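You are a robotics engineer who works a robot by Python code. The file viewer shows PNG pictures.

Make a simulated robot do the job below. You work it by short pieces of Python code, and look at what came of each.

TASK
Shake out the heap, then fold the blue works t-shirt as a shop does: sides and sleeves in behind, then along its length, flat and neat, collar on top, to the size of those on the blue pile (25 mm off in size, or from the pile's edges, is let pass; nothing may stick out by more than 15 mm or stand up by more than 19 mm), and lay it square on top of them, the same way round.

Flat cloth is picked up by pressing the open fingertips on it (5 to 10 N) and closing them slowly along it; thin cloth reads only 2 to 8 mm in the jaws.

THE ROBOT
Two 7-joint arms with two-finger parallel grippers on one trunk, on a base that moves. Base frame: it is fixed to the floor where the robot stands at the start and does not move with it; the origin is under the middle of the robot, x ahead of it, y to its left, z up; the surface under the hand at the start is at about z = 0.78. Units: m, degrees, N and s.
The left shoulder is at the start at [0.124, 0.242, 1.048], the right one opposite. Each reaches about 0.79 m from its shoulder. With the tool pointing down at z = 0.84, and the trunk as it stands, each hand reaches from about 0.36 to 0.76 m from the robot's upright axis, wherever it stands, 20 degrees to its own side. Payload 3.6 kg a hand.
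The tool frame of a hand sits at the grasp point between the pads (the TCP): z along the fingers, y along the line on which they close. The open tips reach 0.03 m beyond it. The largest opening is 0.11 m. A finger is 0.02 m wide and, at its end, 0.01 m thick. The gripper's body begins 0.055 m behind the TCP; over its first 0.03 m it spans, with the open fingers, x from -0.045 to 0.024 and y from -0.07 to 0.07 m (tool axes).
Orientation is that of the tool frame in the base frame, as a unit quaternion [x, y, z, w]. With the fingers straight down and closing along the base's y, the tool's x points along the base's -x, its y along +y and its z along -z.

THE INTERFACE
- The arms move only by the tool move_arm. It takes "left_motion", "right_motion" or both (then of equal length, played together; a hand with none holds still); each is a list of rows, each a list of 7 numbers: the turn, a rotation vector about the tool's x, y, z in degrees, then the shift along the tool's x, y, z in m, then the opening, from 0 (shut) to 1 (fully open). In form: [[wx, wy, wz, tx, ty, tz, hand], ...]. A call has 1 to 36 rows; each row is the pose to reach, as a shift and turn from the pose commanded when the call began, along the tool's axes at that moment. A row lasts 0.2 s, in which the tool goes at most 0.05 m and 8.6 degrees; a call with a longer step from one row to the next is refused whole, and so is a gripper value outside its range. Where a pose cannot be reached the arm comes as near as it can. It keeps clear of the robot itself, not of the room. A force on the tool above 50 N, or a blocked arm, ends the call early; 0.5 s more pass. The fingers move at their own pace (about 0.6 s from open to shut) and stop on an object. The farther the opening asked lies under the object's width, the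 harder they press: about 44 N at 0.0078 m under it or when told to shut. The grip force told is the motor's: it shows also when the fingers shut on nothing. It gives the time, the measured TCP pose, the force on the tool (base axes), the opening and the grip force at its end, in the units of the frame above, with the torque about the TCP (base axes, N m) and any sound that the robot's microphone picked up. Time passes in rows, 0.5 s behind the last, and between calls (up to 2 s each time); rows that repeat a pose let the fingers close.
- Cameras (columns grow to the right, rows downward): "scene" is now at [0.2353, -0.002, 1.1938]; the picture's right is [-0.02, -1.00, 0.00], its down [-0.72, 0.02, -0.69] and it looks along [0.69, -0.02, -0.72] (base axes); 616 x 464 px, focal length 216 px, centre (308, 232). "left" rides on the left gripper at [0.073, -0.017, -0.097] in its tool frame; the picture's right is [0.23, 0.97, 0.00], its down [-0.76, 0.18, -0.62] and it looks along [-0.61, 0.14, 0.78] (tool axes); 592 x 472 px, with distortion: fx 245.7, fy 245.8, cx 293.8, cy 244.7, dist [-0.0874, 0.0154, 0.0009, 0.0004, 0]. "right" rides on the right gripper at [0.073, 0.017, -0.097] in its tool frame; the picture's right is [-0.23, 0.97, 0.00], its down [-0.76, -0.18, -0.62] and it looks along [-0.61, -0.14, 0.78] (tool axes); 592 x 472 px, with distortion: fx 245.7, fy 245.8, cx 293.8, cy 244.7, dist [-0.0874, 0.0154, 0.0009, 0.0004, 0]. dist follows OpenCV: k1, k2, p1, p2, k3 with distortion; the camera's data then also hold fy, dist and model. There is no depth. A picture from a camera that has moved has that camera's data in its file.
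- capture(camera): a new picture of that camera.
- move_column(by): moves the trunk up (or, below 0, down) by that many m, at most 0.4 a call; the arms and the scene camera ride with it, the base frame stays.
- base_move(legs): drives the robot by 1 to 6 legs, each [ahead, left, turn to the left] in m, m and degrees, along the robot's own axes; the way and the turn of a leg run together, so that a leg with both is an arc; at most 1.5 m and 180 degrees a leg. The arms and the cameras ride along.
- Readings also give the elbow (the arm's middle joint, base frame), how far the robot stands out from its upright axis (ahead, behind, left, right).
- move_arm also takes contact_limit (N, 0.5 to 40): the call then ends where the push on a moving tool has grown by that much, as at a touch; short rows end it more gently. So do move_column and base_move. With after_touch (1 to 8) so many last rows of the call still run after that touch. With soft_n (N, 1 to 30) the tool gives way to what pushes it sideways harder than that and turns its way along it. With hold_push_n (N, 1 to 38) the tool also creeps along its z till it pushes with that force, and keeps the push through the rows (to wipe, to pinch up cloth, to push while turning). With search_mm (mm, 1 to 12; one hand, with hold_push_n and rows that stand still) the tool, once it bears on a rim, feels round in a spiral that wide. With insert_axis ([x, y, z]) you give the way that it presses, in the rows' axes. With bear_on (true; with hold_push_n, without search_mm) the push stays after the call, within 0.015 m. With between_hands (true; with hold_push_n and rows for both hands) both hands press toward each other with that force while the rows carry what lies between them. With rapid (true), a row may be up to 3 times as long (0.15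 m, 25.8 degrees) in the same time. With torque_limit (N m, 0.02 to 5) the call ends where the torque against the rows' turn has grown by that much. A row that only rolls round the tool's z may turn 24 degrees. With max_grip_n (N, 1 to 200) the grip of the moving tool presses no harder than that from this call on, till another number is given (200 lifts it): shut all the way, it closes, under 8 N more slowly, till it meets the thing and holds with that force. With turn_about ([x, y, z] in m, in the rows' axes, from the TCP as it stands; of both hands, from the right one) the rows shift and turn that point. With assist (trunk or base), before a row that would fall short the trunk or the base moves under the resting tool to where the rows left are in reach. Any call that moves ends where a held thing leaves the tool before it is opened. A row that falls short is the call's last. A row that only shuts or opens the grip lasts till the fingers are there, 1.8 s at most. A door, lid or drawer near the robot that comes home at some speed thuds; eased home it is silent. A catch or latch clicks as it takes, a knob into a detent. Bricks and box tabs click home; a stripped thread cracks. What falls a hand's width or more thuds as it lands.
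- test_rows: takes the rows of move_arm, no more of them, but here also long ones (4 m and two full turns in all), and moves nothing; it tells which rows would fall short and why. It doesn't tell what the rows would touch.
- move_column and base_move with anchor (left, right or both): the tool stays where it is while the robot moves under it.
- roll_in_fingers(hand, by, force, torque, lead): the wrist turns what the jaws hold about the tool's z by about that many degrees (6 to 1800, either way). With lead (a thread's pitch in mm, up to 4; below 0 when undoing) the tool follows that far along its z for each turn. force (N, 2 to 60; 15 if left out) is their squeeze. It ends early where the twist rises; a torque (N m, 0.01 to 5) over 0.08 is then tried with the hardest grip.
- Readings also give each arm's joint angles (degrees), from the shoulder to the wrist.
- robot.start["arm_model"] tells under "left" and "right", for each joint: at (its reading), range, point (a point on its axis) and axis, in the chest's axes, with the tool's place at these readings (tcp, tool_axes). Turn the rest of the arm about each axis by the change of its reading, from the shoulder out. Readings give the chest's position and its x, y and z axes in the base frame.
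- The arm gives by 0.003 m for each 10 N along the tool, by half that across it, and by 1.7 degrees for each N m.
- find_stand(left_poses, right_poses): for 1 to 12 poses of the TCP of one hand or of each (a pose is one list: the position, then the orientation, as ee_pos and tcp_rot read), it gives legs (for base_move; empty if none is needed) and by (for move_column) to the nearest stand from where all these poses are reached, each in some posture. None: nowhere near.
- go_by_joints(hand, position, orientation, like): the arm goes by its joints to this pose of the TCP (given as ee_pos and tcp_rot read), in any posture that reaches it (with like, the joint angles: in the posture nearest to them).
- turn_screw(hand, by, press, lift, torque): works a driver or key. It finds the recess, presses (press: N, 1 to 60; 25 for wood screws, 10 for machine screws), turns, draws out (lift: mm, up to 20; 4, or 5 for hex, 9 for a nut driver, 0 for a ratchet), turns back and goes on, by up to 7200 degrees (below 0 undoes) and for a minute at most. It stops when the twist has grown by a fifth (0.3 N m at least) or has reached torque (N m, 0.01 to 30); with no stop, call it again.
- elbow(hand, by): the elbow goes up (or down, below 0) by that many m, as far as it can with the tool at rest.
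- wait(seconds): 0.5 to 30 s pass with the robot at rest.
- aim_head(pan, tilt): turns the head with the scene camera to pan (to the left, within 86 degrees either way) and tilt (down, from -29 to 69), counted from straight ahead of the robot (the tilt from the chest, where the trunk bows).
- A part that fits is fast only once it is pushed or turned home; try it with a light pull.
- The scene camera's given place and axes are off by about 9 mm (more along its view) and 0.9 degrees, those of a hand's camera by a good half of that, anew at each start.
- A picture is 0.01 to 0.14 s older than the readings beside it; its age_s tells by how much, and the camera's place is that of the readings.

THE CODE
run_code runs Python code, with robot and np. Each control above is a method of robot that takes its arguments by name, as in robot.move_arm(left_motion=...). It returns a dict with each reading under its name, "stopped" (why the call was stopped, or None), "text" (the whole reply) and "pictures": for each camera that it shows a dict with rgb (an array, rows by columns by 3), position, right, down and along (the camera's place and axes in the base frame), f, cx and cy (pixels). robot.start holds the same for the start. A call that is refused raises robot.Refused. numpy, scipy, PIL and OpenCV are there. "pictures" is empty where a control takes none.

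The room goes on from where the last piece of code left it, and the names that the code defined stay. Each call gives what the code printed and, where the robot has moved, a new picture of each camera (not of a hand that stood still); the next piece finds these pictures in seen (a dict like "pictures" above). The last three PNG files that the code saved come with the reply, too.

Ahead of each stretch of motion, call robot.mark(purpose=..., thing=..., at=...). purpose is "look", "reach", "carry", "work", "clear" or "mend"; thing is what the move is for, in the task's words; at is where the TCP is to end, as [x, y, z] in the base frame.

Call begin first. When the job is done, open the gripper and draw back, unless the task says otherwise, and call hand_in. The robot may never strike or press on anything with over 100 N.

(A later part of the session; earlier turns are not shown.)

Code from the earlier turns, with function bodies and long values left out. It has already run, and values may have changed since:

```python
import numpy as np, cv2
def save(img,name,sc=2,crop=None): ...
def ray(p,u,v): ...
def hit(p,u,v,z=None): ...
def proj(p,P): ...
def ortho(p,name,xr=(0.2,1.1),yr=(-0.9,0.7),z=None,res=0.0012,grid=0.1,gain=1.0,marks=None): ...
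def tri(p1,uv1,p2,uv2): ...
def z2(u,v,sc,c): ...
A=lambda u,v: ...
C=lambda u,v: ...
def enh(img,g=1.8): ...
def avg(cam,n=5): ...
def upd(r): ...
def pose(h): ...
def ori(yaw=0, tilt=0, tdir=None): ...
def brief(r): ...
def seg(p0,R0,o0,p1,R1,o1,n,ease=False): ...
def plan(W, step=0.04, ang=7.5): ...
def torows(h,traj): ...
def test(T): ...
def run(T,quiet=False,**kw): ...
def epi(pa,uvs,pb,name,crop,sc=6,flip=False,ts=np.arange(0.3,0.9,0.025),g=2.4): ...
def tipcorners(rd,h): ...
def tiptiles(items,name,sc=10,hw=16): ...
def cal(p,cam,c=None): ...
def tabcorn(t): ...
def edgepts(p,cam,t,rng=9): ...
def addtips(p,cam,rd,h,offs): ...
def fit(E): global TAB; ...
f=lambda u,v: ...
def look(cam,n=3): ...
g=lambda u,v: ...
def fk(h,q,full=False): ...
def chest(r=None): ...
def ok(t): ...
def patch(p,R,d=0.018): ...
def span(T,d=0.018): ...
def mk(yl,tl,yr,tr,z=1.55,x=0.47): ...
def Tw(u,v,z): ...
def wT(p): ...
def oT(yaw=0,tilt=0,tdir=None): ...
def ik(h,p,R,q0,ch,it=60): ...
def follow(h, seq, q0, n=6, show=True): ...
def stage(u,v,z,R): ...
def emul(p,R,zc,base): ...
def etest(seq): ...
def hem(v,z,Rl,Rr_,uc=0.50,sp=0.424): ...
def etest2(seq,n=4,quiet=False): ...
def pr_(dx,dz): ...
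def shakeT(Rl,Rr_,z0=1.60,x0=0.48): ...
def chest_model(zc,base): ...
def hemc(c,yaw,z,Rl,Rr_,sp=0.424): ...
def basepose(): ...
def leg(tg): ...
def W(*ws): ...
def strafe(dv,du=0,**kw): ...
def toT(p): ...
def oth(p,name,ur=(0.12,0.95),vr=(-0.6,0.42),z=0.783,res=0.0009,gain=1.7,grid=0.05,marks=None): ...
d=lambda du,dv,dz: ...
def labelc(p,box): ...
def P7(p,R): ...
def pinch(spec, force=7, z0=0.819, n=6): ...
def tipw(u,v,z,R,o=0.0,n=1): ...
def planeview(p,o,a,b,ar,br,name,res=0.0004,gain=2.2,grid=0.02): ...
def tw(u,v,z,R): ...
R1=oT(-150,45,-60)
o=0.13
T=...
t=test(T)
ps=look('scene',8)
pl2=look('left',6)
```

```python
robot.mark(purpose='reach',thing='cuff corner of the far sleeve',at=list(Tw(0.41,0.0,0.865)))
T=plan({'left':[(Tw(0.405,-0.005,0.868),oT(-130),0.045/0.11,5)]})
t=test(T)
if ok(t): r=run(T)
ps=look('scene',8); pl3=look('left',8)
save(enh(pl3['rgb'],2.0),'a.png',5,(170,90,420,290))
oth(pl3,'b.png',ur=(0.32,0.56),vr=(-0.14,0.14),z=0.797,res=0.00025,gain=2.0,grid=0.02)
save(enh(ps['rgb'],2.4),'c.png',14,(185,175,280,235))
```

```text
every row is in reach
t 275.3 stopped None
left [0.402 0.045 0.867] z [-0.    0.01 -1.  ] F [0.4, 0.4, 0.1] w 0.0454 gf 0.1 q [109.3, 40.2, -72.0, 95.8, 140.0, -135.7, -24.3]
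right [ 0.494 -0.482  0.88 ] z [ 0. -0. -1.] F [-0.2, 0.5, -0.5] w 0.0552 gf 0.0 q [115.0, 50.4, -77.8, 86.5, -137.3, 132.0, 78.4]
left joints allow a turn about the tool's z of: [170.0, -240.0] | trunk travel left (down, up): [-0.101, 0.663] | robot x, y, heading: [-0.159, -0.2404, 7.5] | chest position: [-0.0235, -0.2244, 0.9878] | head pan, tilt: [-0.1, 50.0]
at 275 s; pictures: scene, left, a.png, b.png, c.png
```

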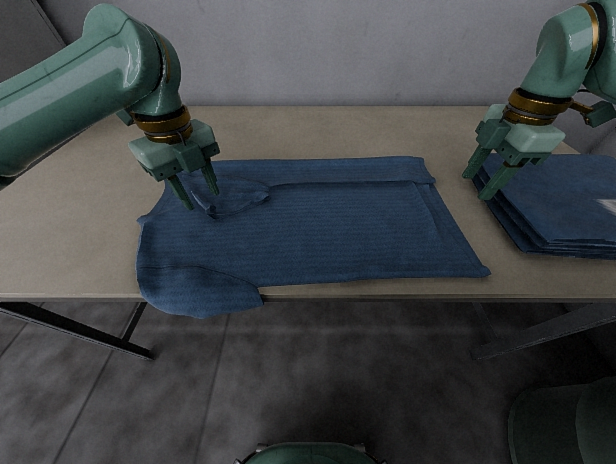

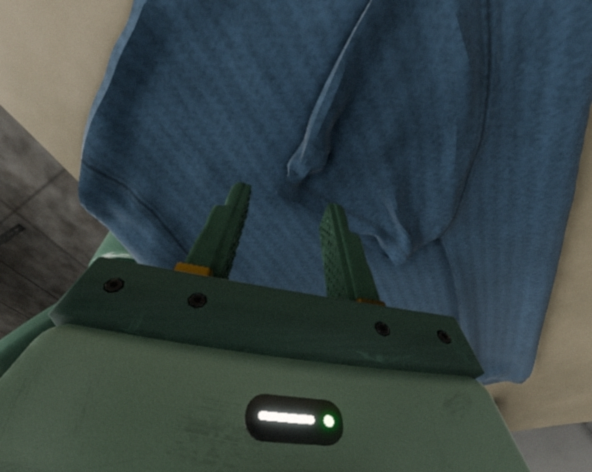

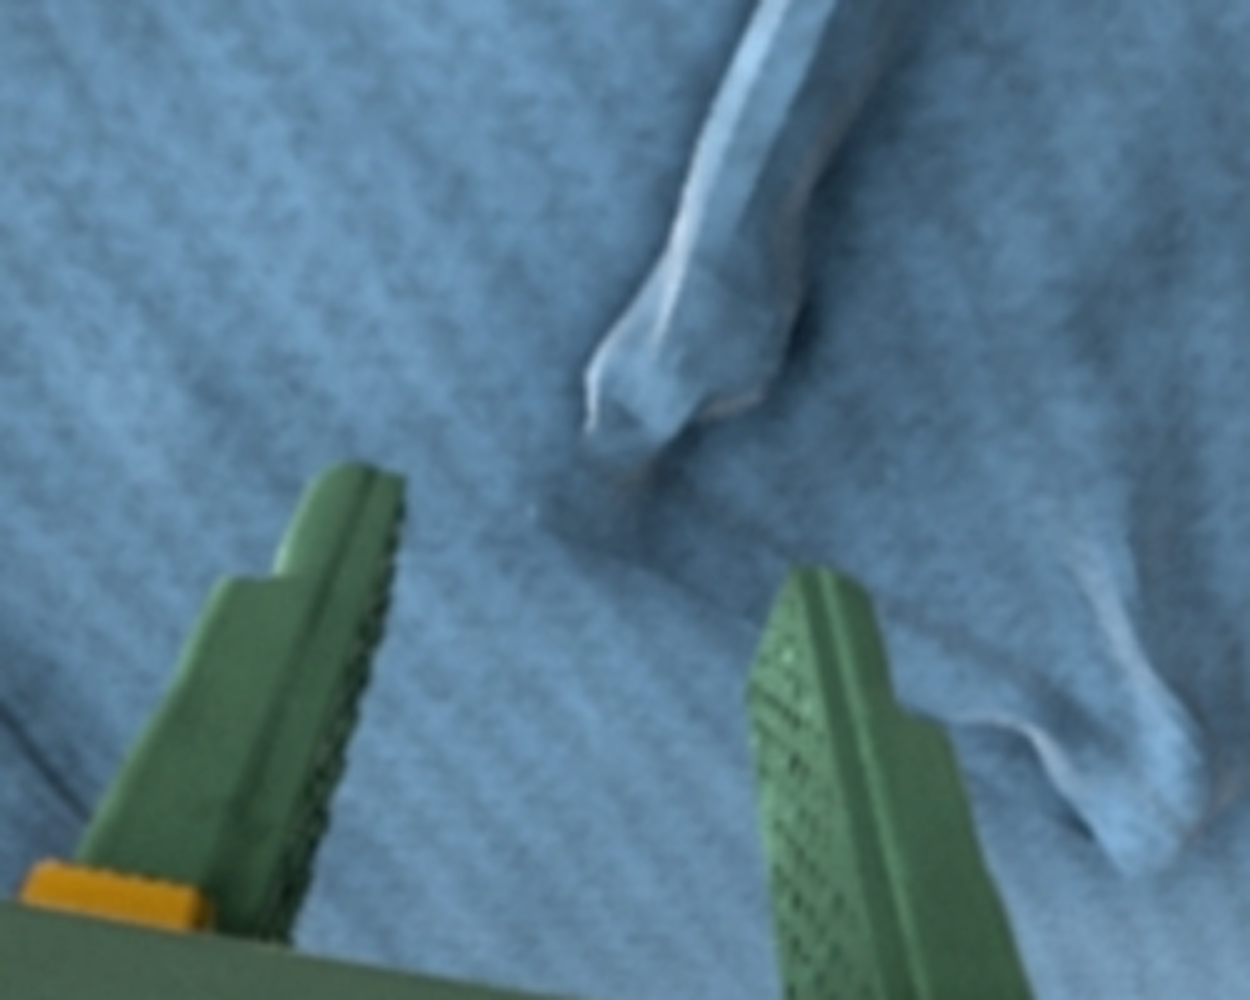

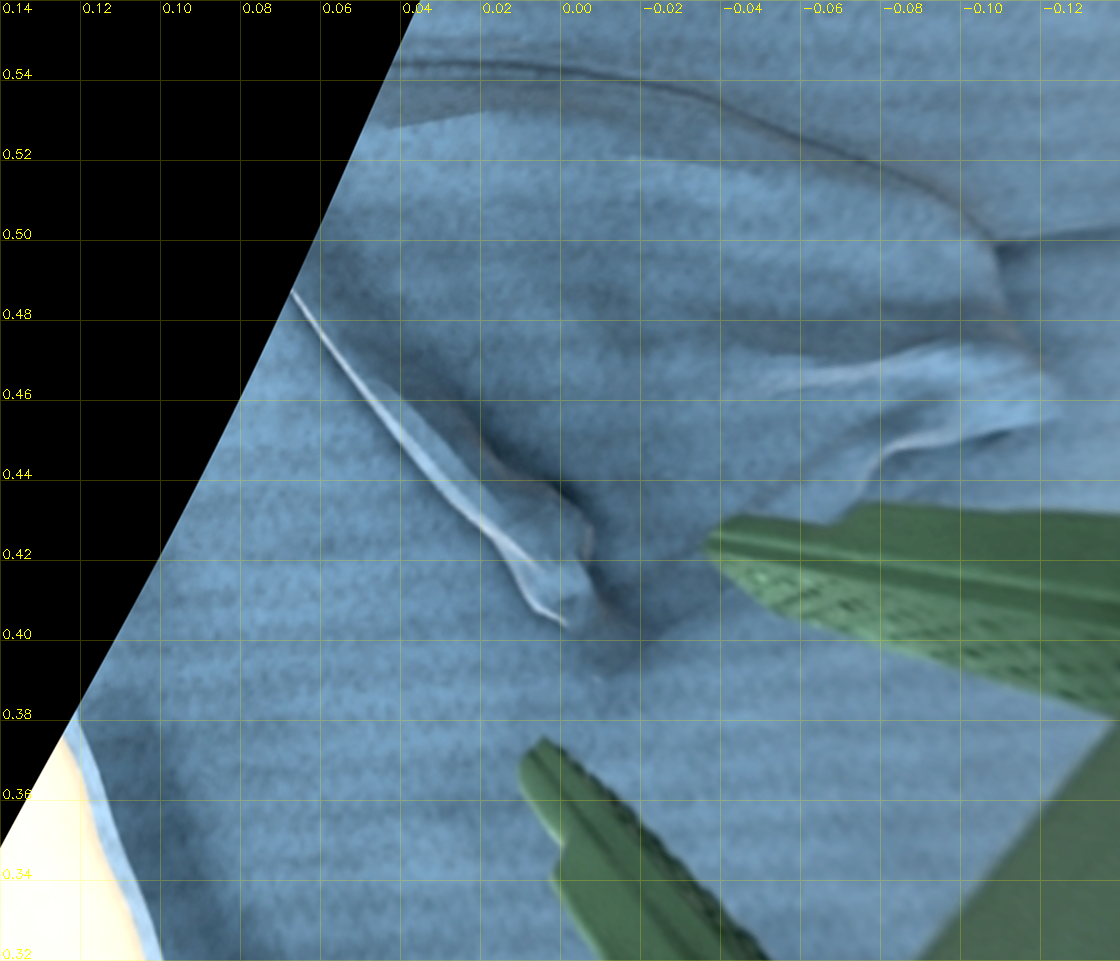

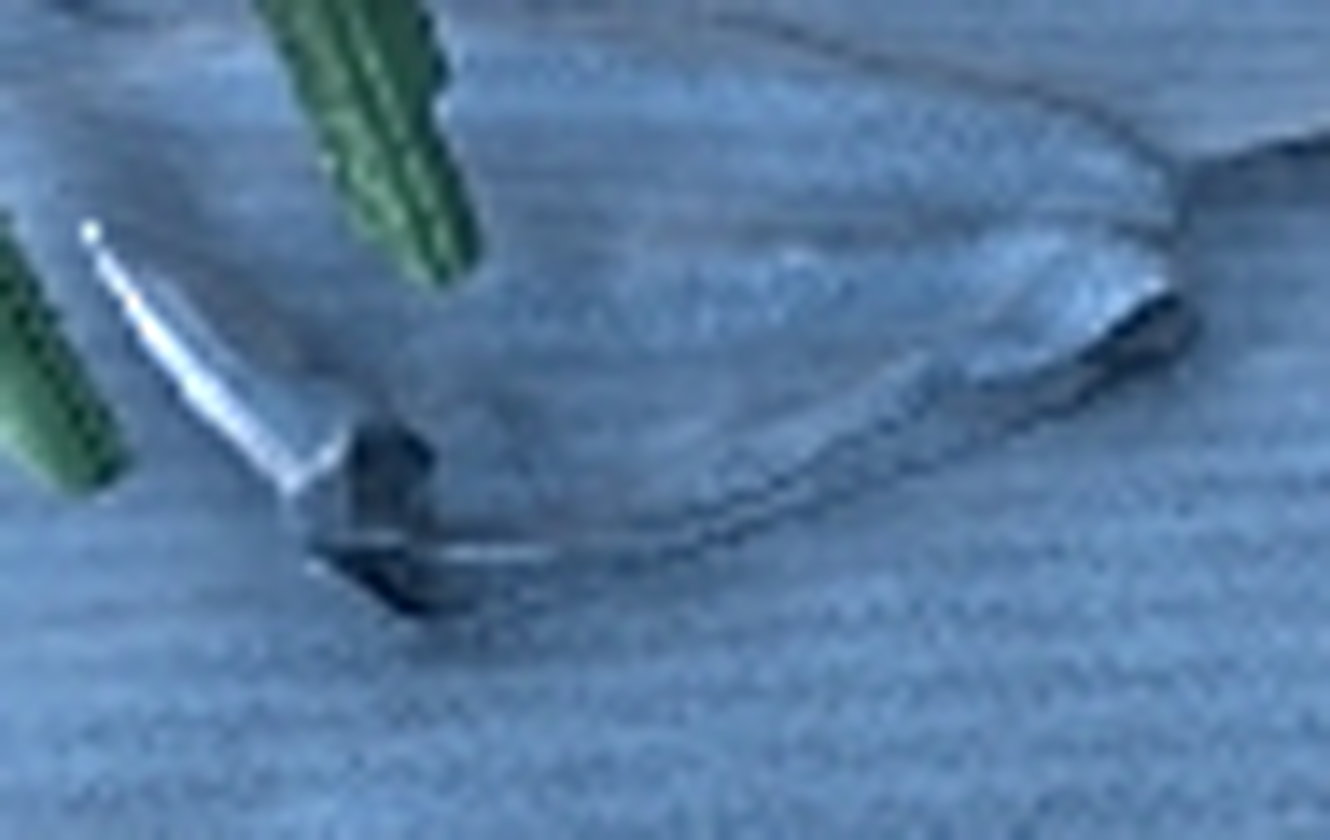

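```python
cs=(185,175);cl=(170,90)
for nm,a,b in [('knot top',(355,425),(655,440)),('knot r',(430,450),(765,395)),('knot l',(285,490),(592,380)),('L',(1165,285),(1130,870)),('A',(1180,170),(1330,750)),('cuffmid',(935,365),(1010,720))]:
    P,e=tri(ps,z2(*a,14,cs),pl3,z2(*b,5,cl));print(nm,wT(P).round(3),round(e,4))
```

```text
knot top [ 0.416 -0.004  0.81 ] 0.0054
knot r [ 0.429 -0.009  0.794] 0.0003
knot l [0.41  0.006 0.803] 0.003
L [ 0.458 -0.12   0.802] 0.0034
A [ 0.499 -0.116  0.793] 0.0032
cuffmid [ 0.447 -0.083  0.794] 0.0042
at 275 s; pictures: none, as the robot has not moved
```

```python
robot.mark(purpose='work',thing='cuff corner of the far sleeve (smoothing)',at=list(Tw(0.42,-0.005,0.82)))
R_=oT(-139,4,131);n=Tw(-0.66,0.75,0);y=R_.apply([0,1,0]);y=y*np.sign(y@n)
Pin=Tw(0.440,-0.026,0.7885)
def sp(w,dz=0,k=1): return (Pin+y*w/2-R_.apply([0,0,0.03])+[0,0,dz],R_,w/0.11,k)
T=plan({'left':[sp(0.004,0.03,3),sp(0.004,0,3)]})
t=test(T)
if ok(t):
    r=run(T)
    if not r['stopped']:
        T=plan({'left':[sp(0.065,0,8),sp(0.065,0.05,2)]});r=run(T)
ps=look('scene',8); pl3=look('left',8)
oth(pl3,'b.png',ur=(0.32,0.56),vr=(-0.14,0.14),z=0.797,res=0.00025,gain=2.0,grid=0.02)
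save(enh(ps['rgb'],2.4),'c.png',9,(135,150,285,250))
```

```text
every row is in reach
t 277.2 stopped None
left [0.44  0.028 0.818] z [-0.05  0.04 -1.  ] F [0.4, 0.3, 0.6] w 0.0041 gf 0.1 q [102.1, 30.9, -68.5, 83.9, 133.0, -139.3, -35.8]
right [ 0.494 -0.482  0.88 ] z [ 0. -0. -1.] F [0.1, 0.2, -0.2] w 0.0552 gf 0.1 q [115.4, 50.4, -77.8, 86.7, -137.3, 132.2, 78.3]
left joints allow a turn about the tool's z of: [150.0, -250.0] | trunk travel left (down, up): [-0.101, 0.663] | robot x, y, heading: [-0.159, -0.2404, 7.5] | chest position: [-0.0228, -0.2246, 0.9864] | head pan, tilt: [-0.1, 50.0]
t 279.7 stopped None
left [0.417 0.049 0.872] z [-0.05  0.05 -1.  ] F [0.7, 0.2, -0.3] w 0.065 gf 0.1 q [112.0, 36.8, -75.1, 88.6, 143.5, -139.8, -33.7]
right [ 0.494 -0.482  0.88 ] z [ 0. -0. -1.] F [0.1, 0.3, 0.0] w 0.0552 gf 0.1 q [115.0, 50.3, -77.8, 86.5, -137.3, 131.9, 78.4]
left joints allow a turn about the tool's z of: [150.0, -250.0] | trunk travel left (down, up): [-0.101, 0.663] | robot x, y, heading: [-0.1591, -0.2404, 7.5] | chest position: [-0.0237, -0.2248, 0.9879] | head pan, tilt: [-0.1, 50.0]
at 280 s; pictures: scene, left, b.png, c.png
```

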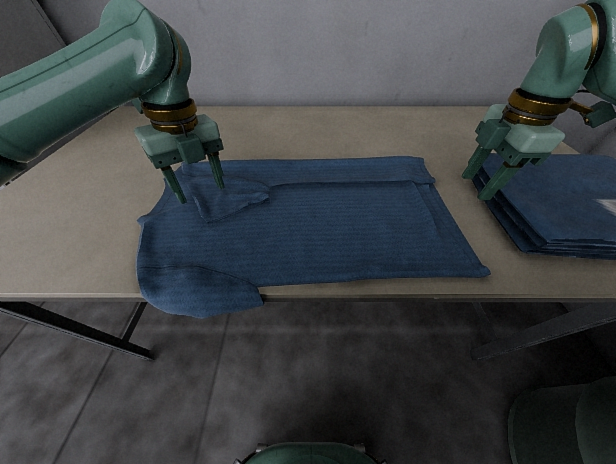

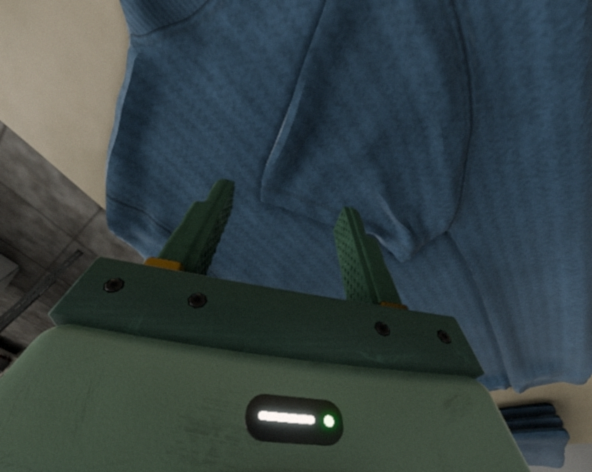

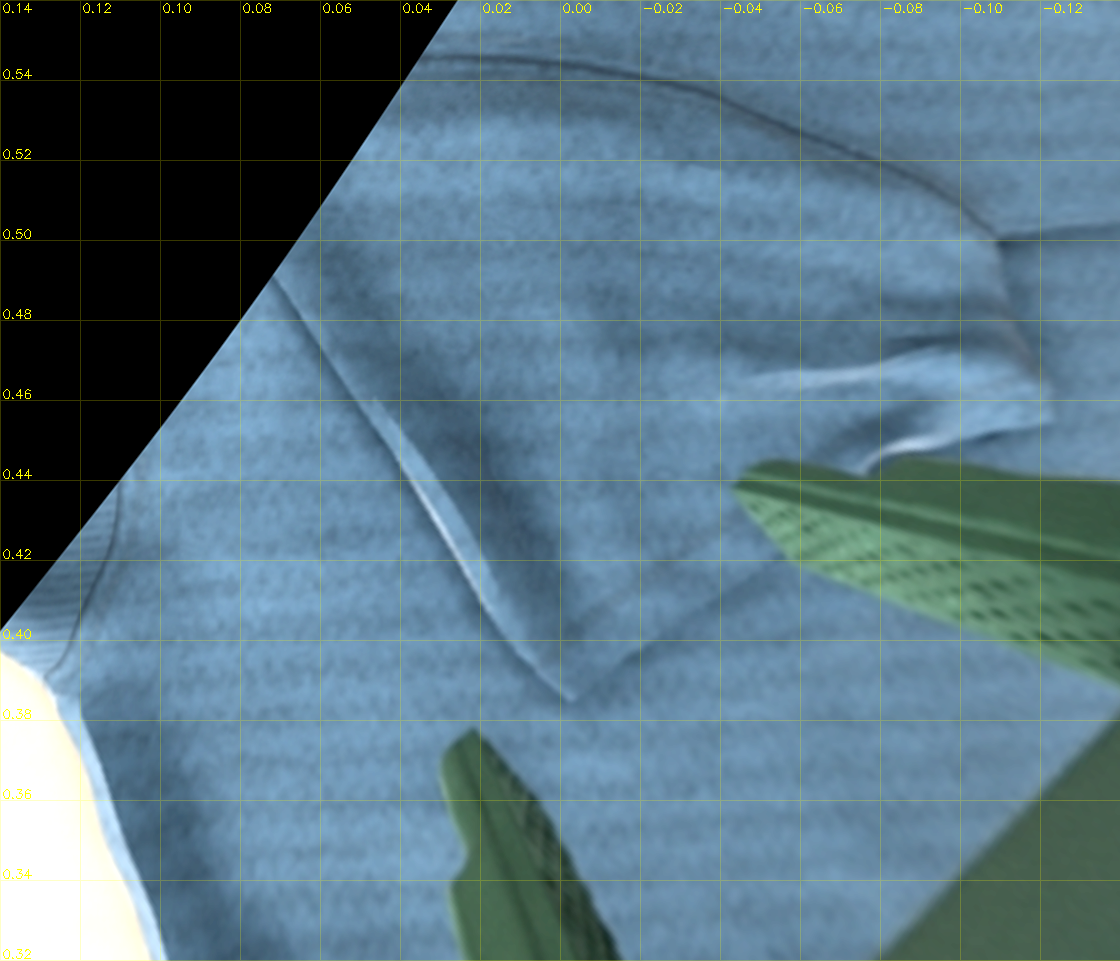

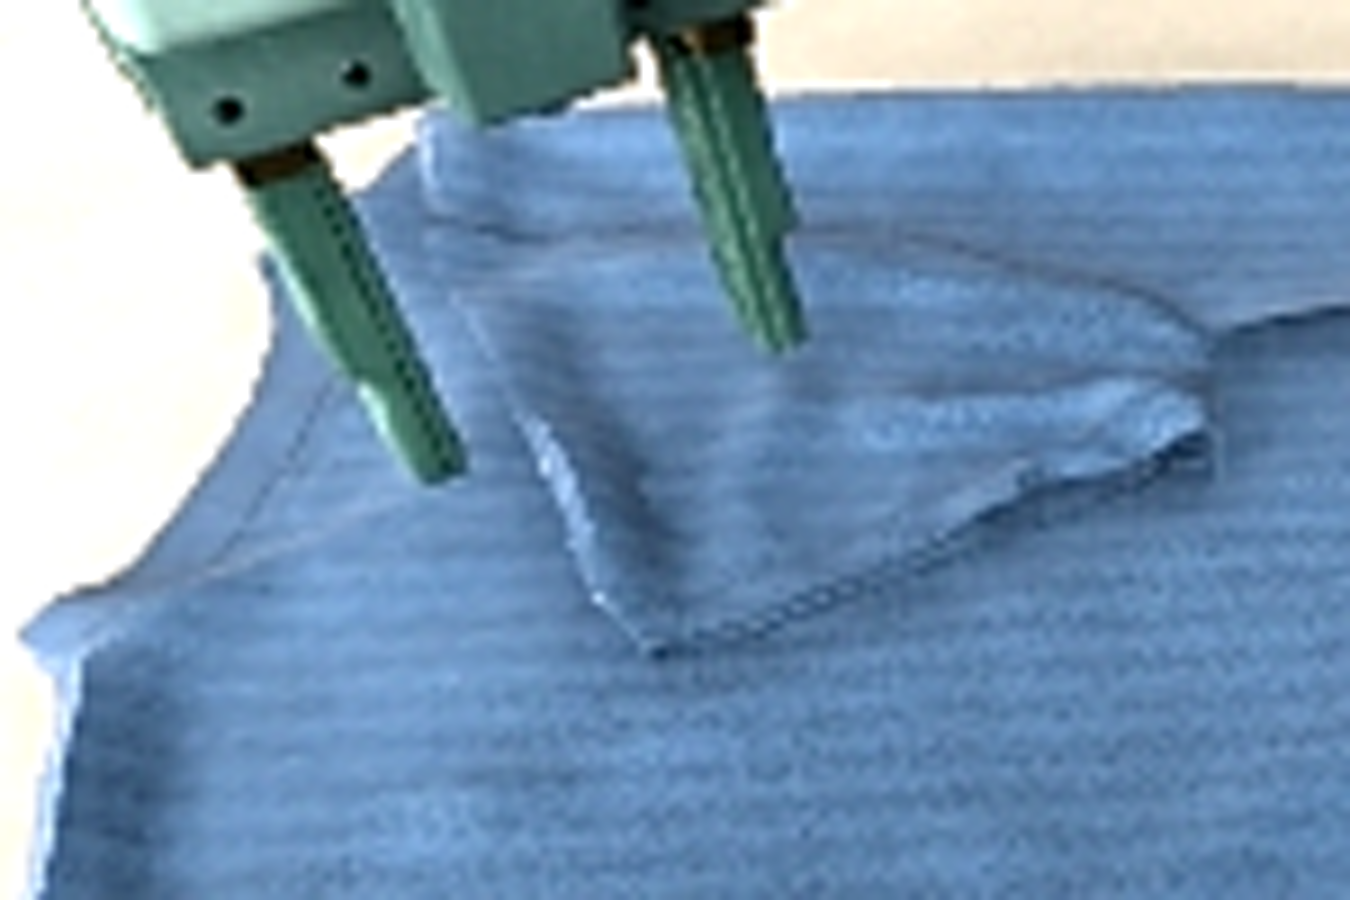

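```python
pr=look('right',6)
oth(pr,'c.png',ur=(0.22,0.68),vr=(-0.62,-0.3),z=0.787,res=0.0005,gain=2.0,grid=0.02)
robot.mark(purpose='reach',thing='near sleeve of the t-shirt',at=list(Tw(0.21,0.05,0.87)))
T=plan({'left':[(Tw(0.22,0.05,0.875),oT(-90),0.06/0.11,6)]})
t=test(T)
if ok(t): r=run(T)
ps=look('scene',8); pl=look('left',8)
save(enh(pl['rgb'],2.2),'a.png',3,(80,0,520,300))
save(enh(ps['rgb'],2.4),'b.png',8,(120,230,290,340))
```

```text
every row is in reach
t 281.5 stopped None
left [0.213 0.076 0.874] z [ 0.01  0.   -1.  ] F [0.4, 0.1, -0.3] w 0.0589 gf 0.0 q [125.4, 70.1, -84.4, 138.6, 148.1, -121.6, 21.7]
right [ 0.494 -0.482  0.88 ] z [ 0. -0. -1.] F [0.4, 0.3, -0.4] w 0.0552 gf 0.0 q [115.0, 50.4, -77.8, 86.5, -137.3, 131.9, 78.4]
left joints allow a turn about the tool's z of: [210.0, -160.0] | trunk travel left (down, up): [-0.101, 0.663] | robot x, y, heading: [-0.159, -0.2404, 7.5] | chest position: [-0.0234, -0.2248, 0.9878] | head pan, tilt: [-0.1, 50.0]
at 281 s; pictures: scene, left, c.png, a.png, b.png
```

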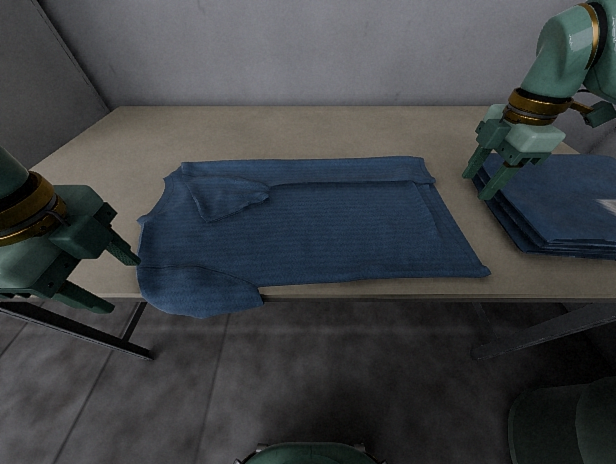

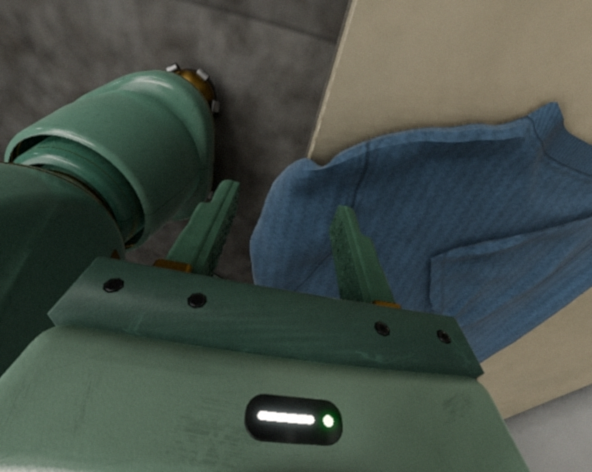

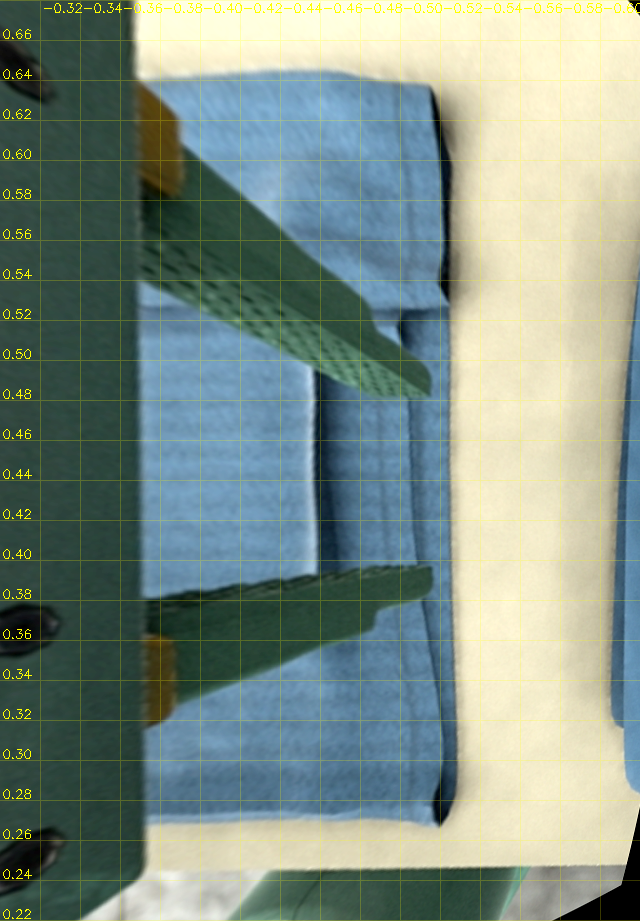

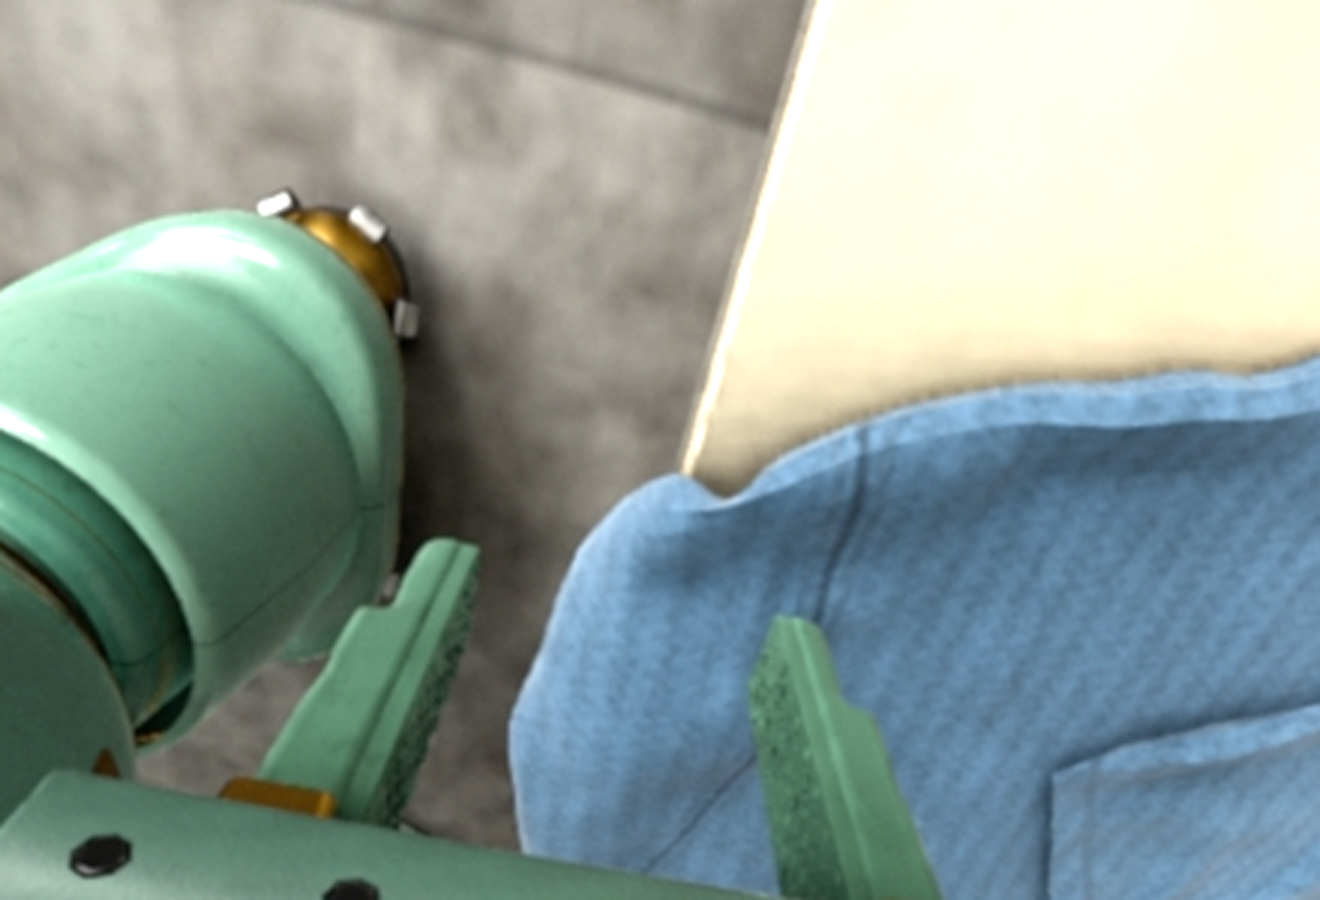

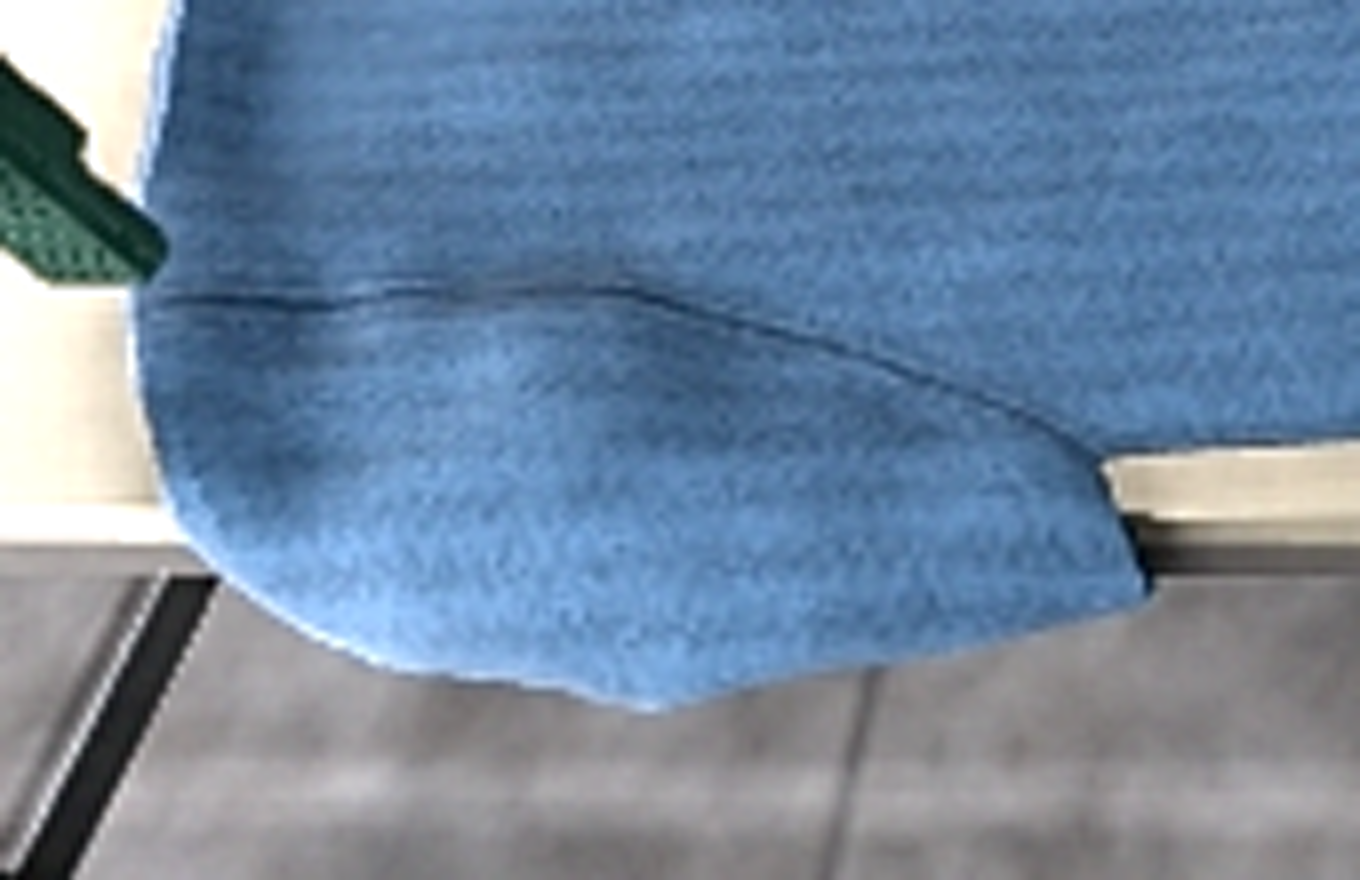

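```python
cs=(120,230);cl=(80,0)
for nm,a,b in [('U',(650,708),(511,725)),('bend',(385,665),(580,550)),('T',(140,300),(865,420)),('edge',(180,520),(690,478))]:
    P,e=tri(ps,z2(*a,8,cs),pl,z2(*b,3,cl));print(nm,wT(P).round(3),round(e,4))
print([wT(hit(pl,*z2(*q,3,cl),z=0.779)).round(3) for q in [(815,5),(690,470),(760,200)]])
print([wT(hit(ps,*z2(*q,8,cs),z=0.779)).round(3) for q in [(20,545),(1300,545)]])
for z in (0.70,0.72,0.74,0.76,0.78): print(z,wT(hit(ps,*z2(650,708,8,cs),z=z)).round(3),wT(hit(ps,*z2(1148,595,8,cs),z=z)).round(3))
print(wT(np.array(pl['position'])),wT(np.array(ps['position'])))
```

```text
U [ 0.2   -0.042  0.771] 0.0009
bend [0.212 0.022 0.758] 0.0024
T [0.275 0.086 0.791] 0.0098
edge [0.234 0.061 0.782] 0.0003
[array([0.232, 0.159, 0.779]), array([0.234, 0.061, 0.779]), array([0.232, 0.124, 0.779])]
[array([0.23 , 0.093, 0.779]), array([ 0.23 , -0.169,  0.779])]
0.7 [ 0.223 -0.008  0.7  ] [ 0.251 -0.123  0.7  ]
0.72 [ 0.217 -0.018  0.72 ] [ 0.243 -0.127  0.72 ]
0.74 [ 0.21  -0.027  0.74 ] [ 0.235 -0.131  0.74 ]
0.76 [ 0.204 -0.037  0.76 ] [ 0.227 -0.135  0.76 ]
0.78 [ 0.197 -0.047  0.78 ] [ 0.22  -0.139  0.78 ]
[0.20591238 0.12274414 0.9735072 ] [ 0.08619239 -0.2110551   1.12039609]
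at 281 s; pictures: none, as the robot has not moved
```

```python
robot.mark(purpose='work',thing='hem of the t-shirt (smoothing)',at=list(Tw(0.455,-0.51,0.815)))
RR=oT(-270);o=0.075/0.11
T=plan({'right':[(Tw(0.455,-0.492,0.84),RR,o,2),(Tw(0.455,-0.489,0.8148),RR,o,3)]})
t=test(T)
if ok(t):
    r=run(T)
    if not r['stopped']:
        T=plan({'right':[(Tw(0.455,-0.510,0.8148),RR,o,4),(Tw(0.44,-0.512,0.85),RR,o,1),(Tw(0.30,-0.51,0.868),RR,0.04/0.11,4)]});r=run(T)
ps=look('scene',6); pr=look('right',6)
oth(pr,'c.png',ur=(0.2,0.6),vr=(-0.6,-0.3),z=0.785,res=0.0004,gain=2.0,grid=0.02)
oth(pl,'a.png',ur=(0.16,0.42),vr=(-0.1,0.18),z=0.787,res=0.0003,gain=2.0,grid=0.02)
save(enh(ps['rgb'],2.4),'b.png',6,(330,140,530,300))
```

```text
every row is in reach
t 282.9 stopped None
left [0.212 0.077 0.874] z [ 0.  0. -1.] F [0.5, -0.1, -0.1] w 0.0589 gf 0.1 q [125.4, 70.1, -84.5, 138.5, 148.4, -121.8, 21.5]
right [ 0.513 -0.428  0.815] z [-0. -0. -1.] F [0.3, 0.3, 0.2] w 0.0752 gf 0.1 q [106.0, 42.0, -75.7, 82.7, -139.1, 123.8, 86.7]
right joints allow a turn about the tool's z of: [100.0, -270.0] | trunk travel left (down, up): [-0.101, 0.663] | robot x, y, heading: [-0.159, -0.2404, 7.5] | chest position: [-0.0237, -0.2247, 0.9879] | head pan, tilt: [-0.1, 50.0]
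t 285.1 stopped None
left [0.212 0.077 0.874] z [ 0.  0. -1.] F [0.6, 0.1, 0.0] w 0.0589 gf 0.1 q [125.4, 70.2, -84.5, 138.5, 148.4, -121.8, 21.5]
right [ 0.361 -0.468  0.868] z [ 0.01 -0.   -1.  ] F [-0.4, 0.3, -0.1] w 0.04 gf 0.1 q [107.4, 64.0, -68.8, 121.9, -132.6, 133.6, 99.0]
right joints allow a turn about the tool's z of: [90.0, -280.0] | trunk travel left (down, up): [-0.101, 0.663] | robot x, y, heading: [-0.159, -0.2404, 7.5] | chest position: [-0.0235, -0.2246, 0.9878] | head pan, tilt: [-0.1, 50.0]
at 285 s; pictures: scene, right, c.png, a.png, b.png
```

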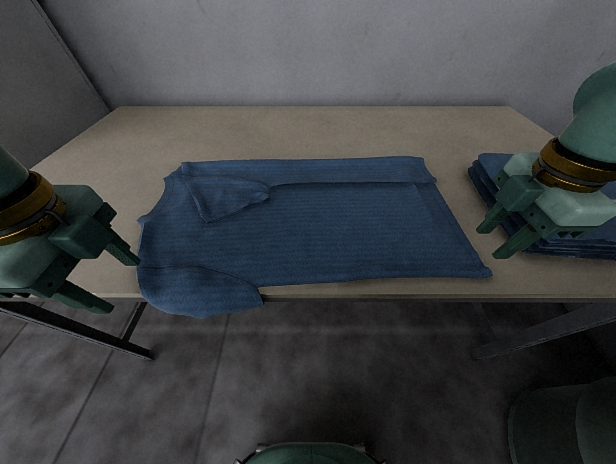

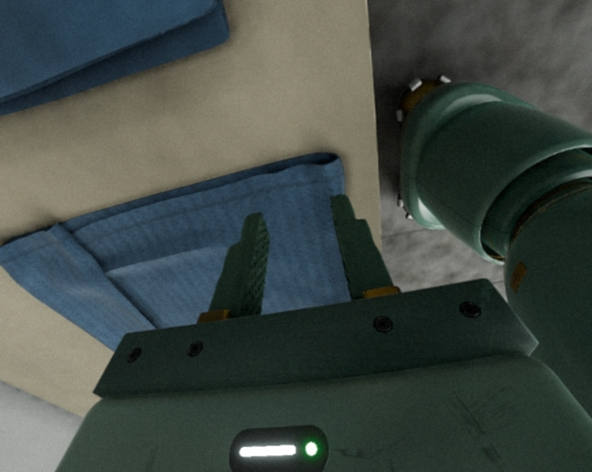

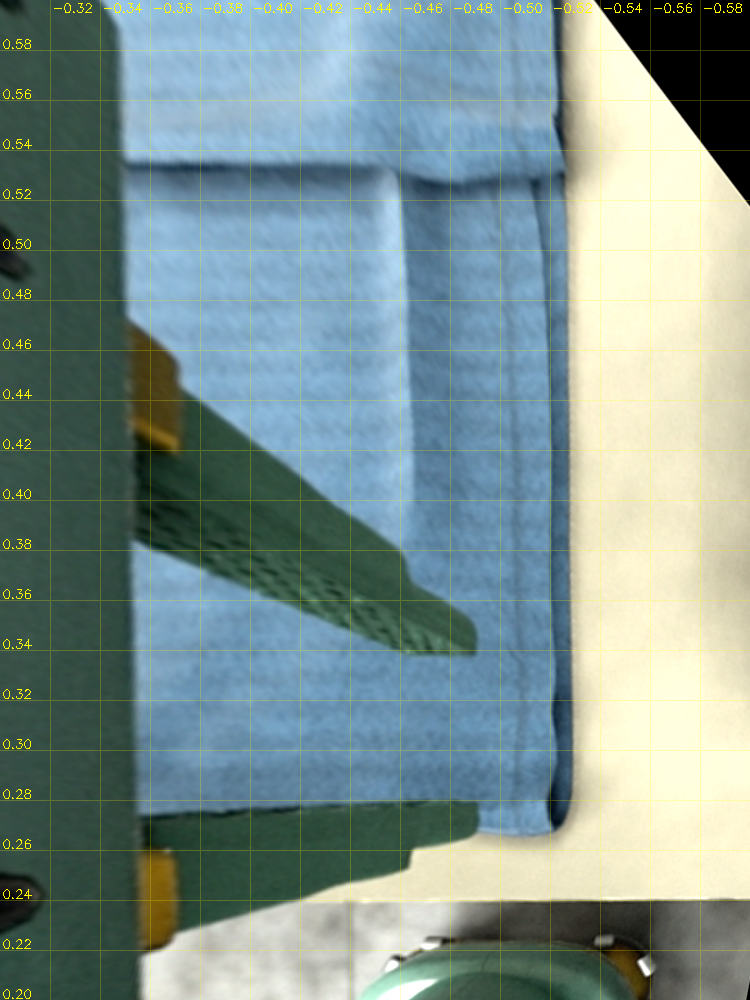

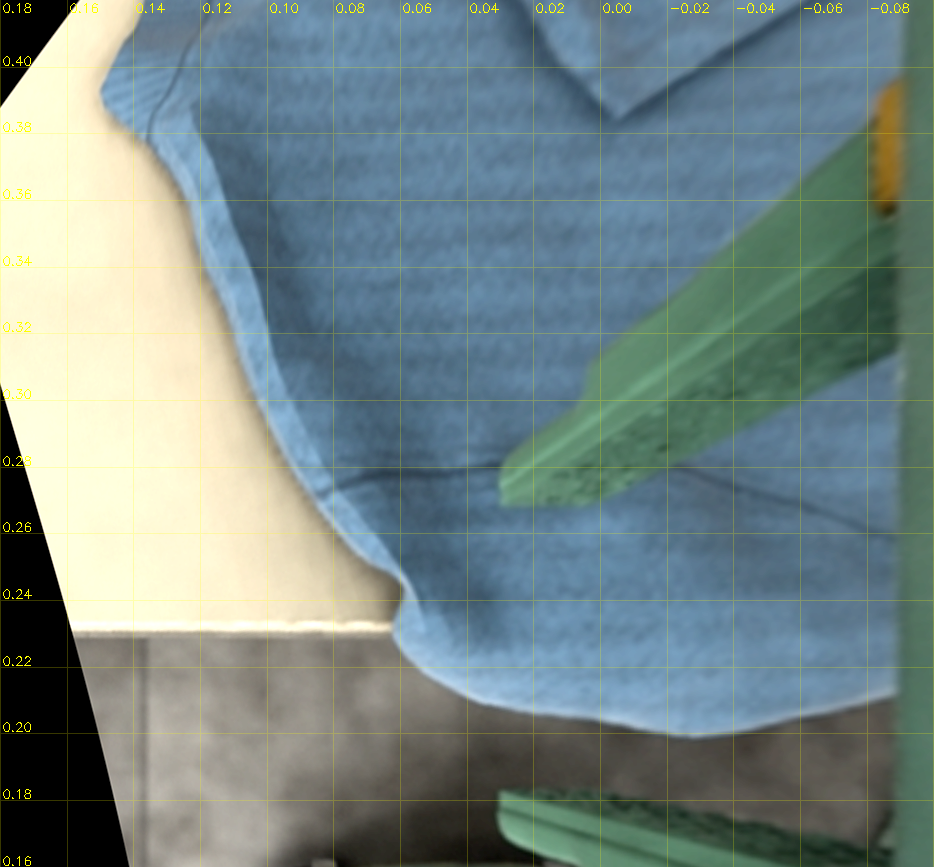

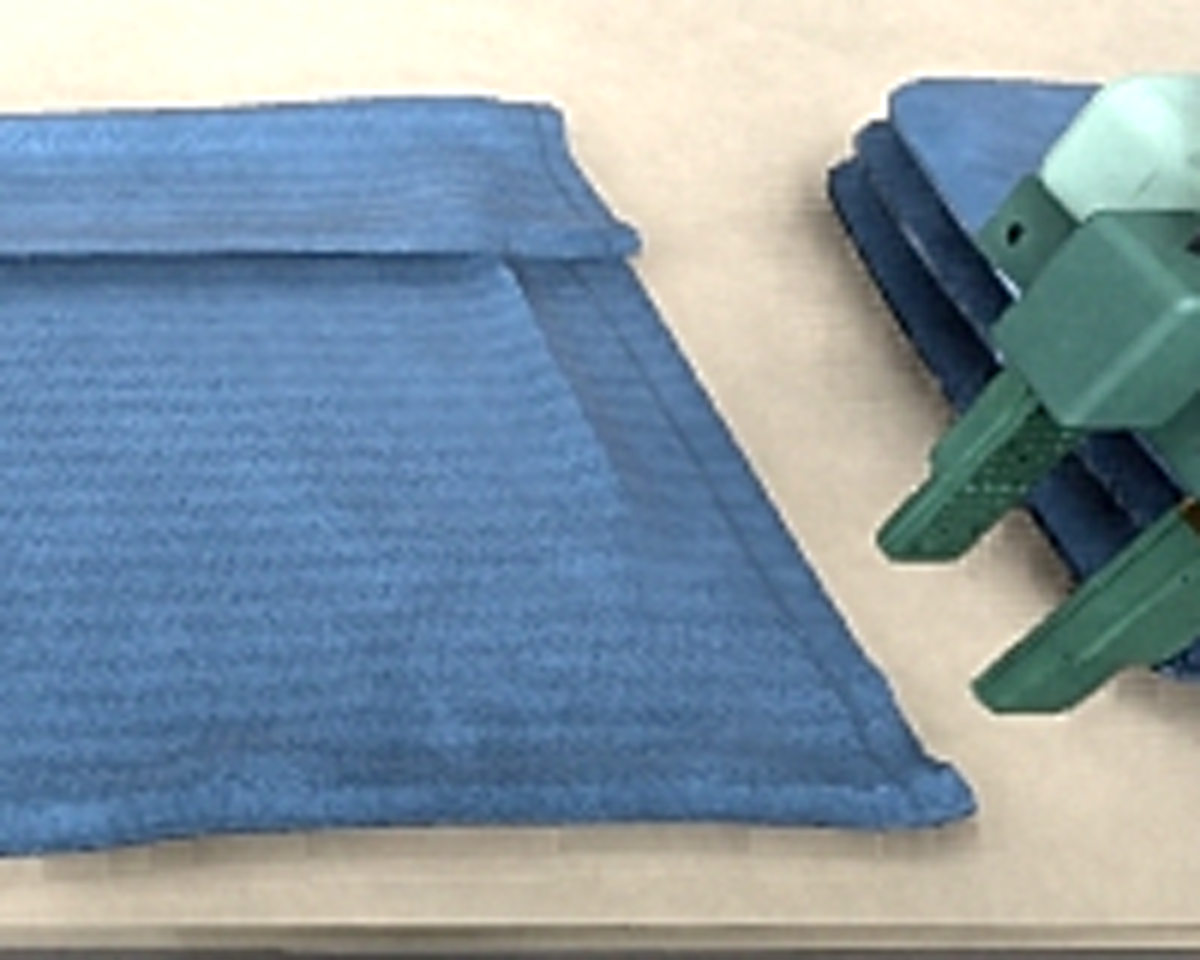

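```python
robot.mark(purpose='reach',thing='near side of the t-shirt',at=list(Tw(0.263,0.052,0.815)))
r=pinch({'left':(0.263,0.052,-90,0.036,(0,0)),'right':(0.2725,-0.512,-270,0.034,(0.0155,0))},force=7)
ps=look('scene',4); pl=look('left',4); pr=look('right',4)
save(enh(pl['rgb'],2.0),'a.png',3,(120,40,480,300))
save(enh(pr['rgb'],2.0),'b.png',3,(120,40,480,300))
```

```text
every row is in reach
t 286.4 stopped None
left [0.255 0.084 0.819] z [-0. -0. -1.] F [0.2, -0.2, 0.1] w 0.0358 gf 0.1 q [113.3, 67.1, -85.1, 131.6, 132.9, -115.5, 12.9]
right [ 0.333 -0.475  0.82 ] z [-0.  0. -1.] F [0.0, 0.4, -0.1] w 0.0342 gf 0.1 q [97.5, 68.9, -67.1, 129.2, -131.8, 125.2, 105.6]
left joints allow a turn about the tool's z of: [220.0, -170.0] | right joints allow a turn about the tool's z of: [90.0, -290.0] | trunk travel left (down, up): [-0.101, 0.663] | robot x, y, heading: [-0.159, -0.2404, 7.5] | chest position: [-0.0237, -0.2248, 0.9879] | head pan, tilt: [-0.1, 50.0]
t 289.1 stopped None
left [0.254 0.084 0.814] z [-0. -0. -1.] F [-0.1, -1.1, 6.4] w 0.0021 gf 40.1 q [112.3, 67.2, -85.2, 131.5, 131.6, -114.8, 12.3]
right [ 0.349 -0.472  0.814] z [ 0.01  0.   -1.  ] F [-1.8, 0.5, 5.9] w 0.0025 gf 43.7 q [97.1, 66.8, -67.9, 126.1, -133.5, 124.3, 105.2]
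left joints allow a turn about the tool's z of: [220.0, -170.0] | right joints allow a turn about the tool's z of: [90.0, -290.0] | trunk travel left (down, up): [-0.101, 0.663] | robot x, y, heading: [-0.1591, -0.2404, 7.5] | chest position: [-0.0246, -0.2246, 0.988] | head pan, tilt: [-0.1, 50.0]
at 289 s; pictures: scene, right, left, a.png, b.png
```

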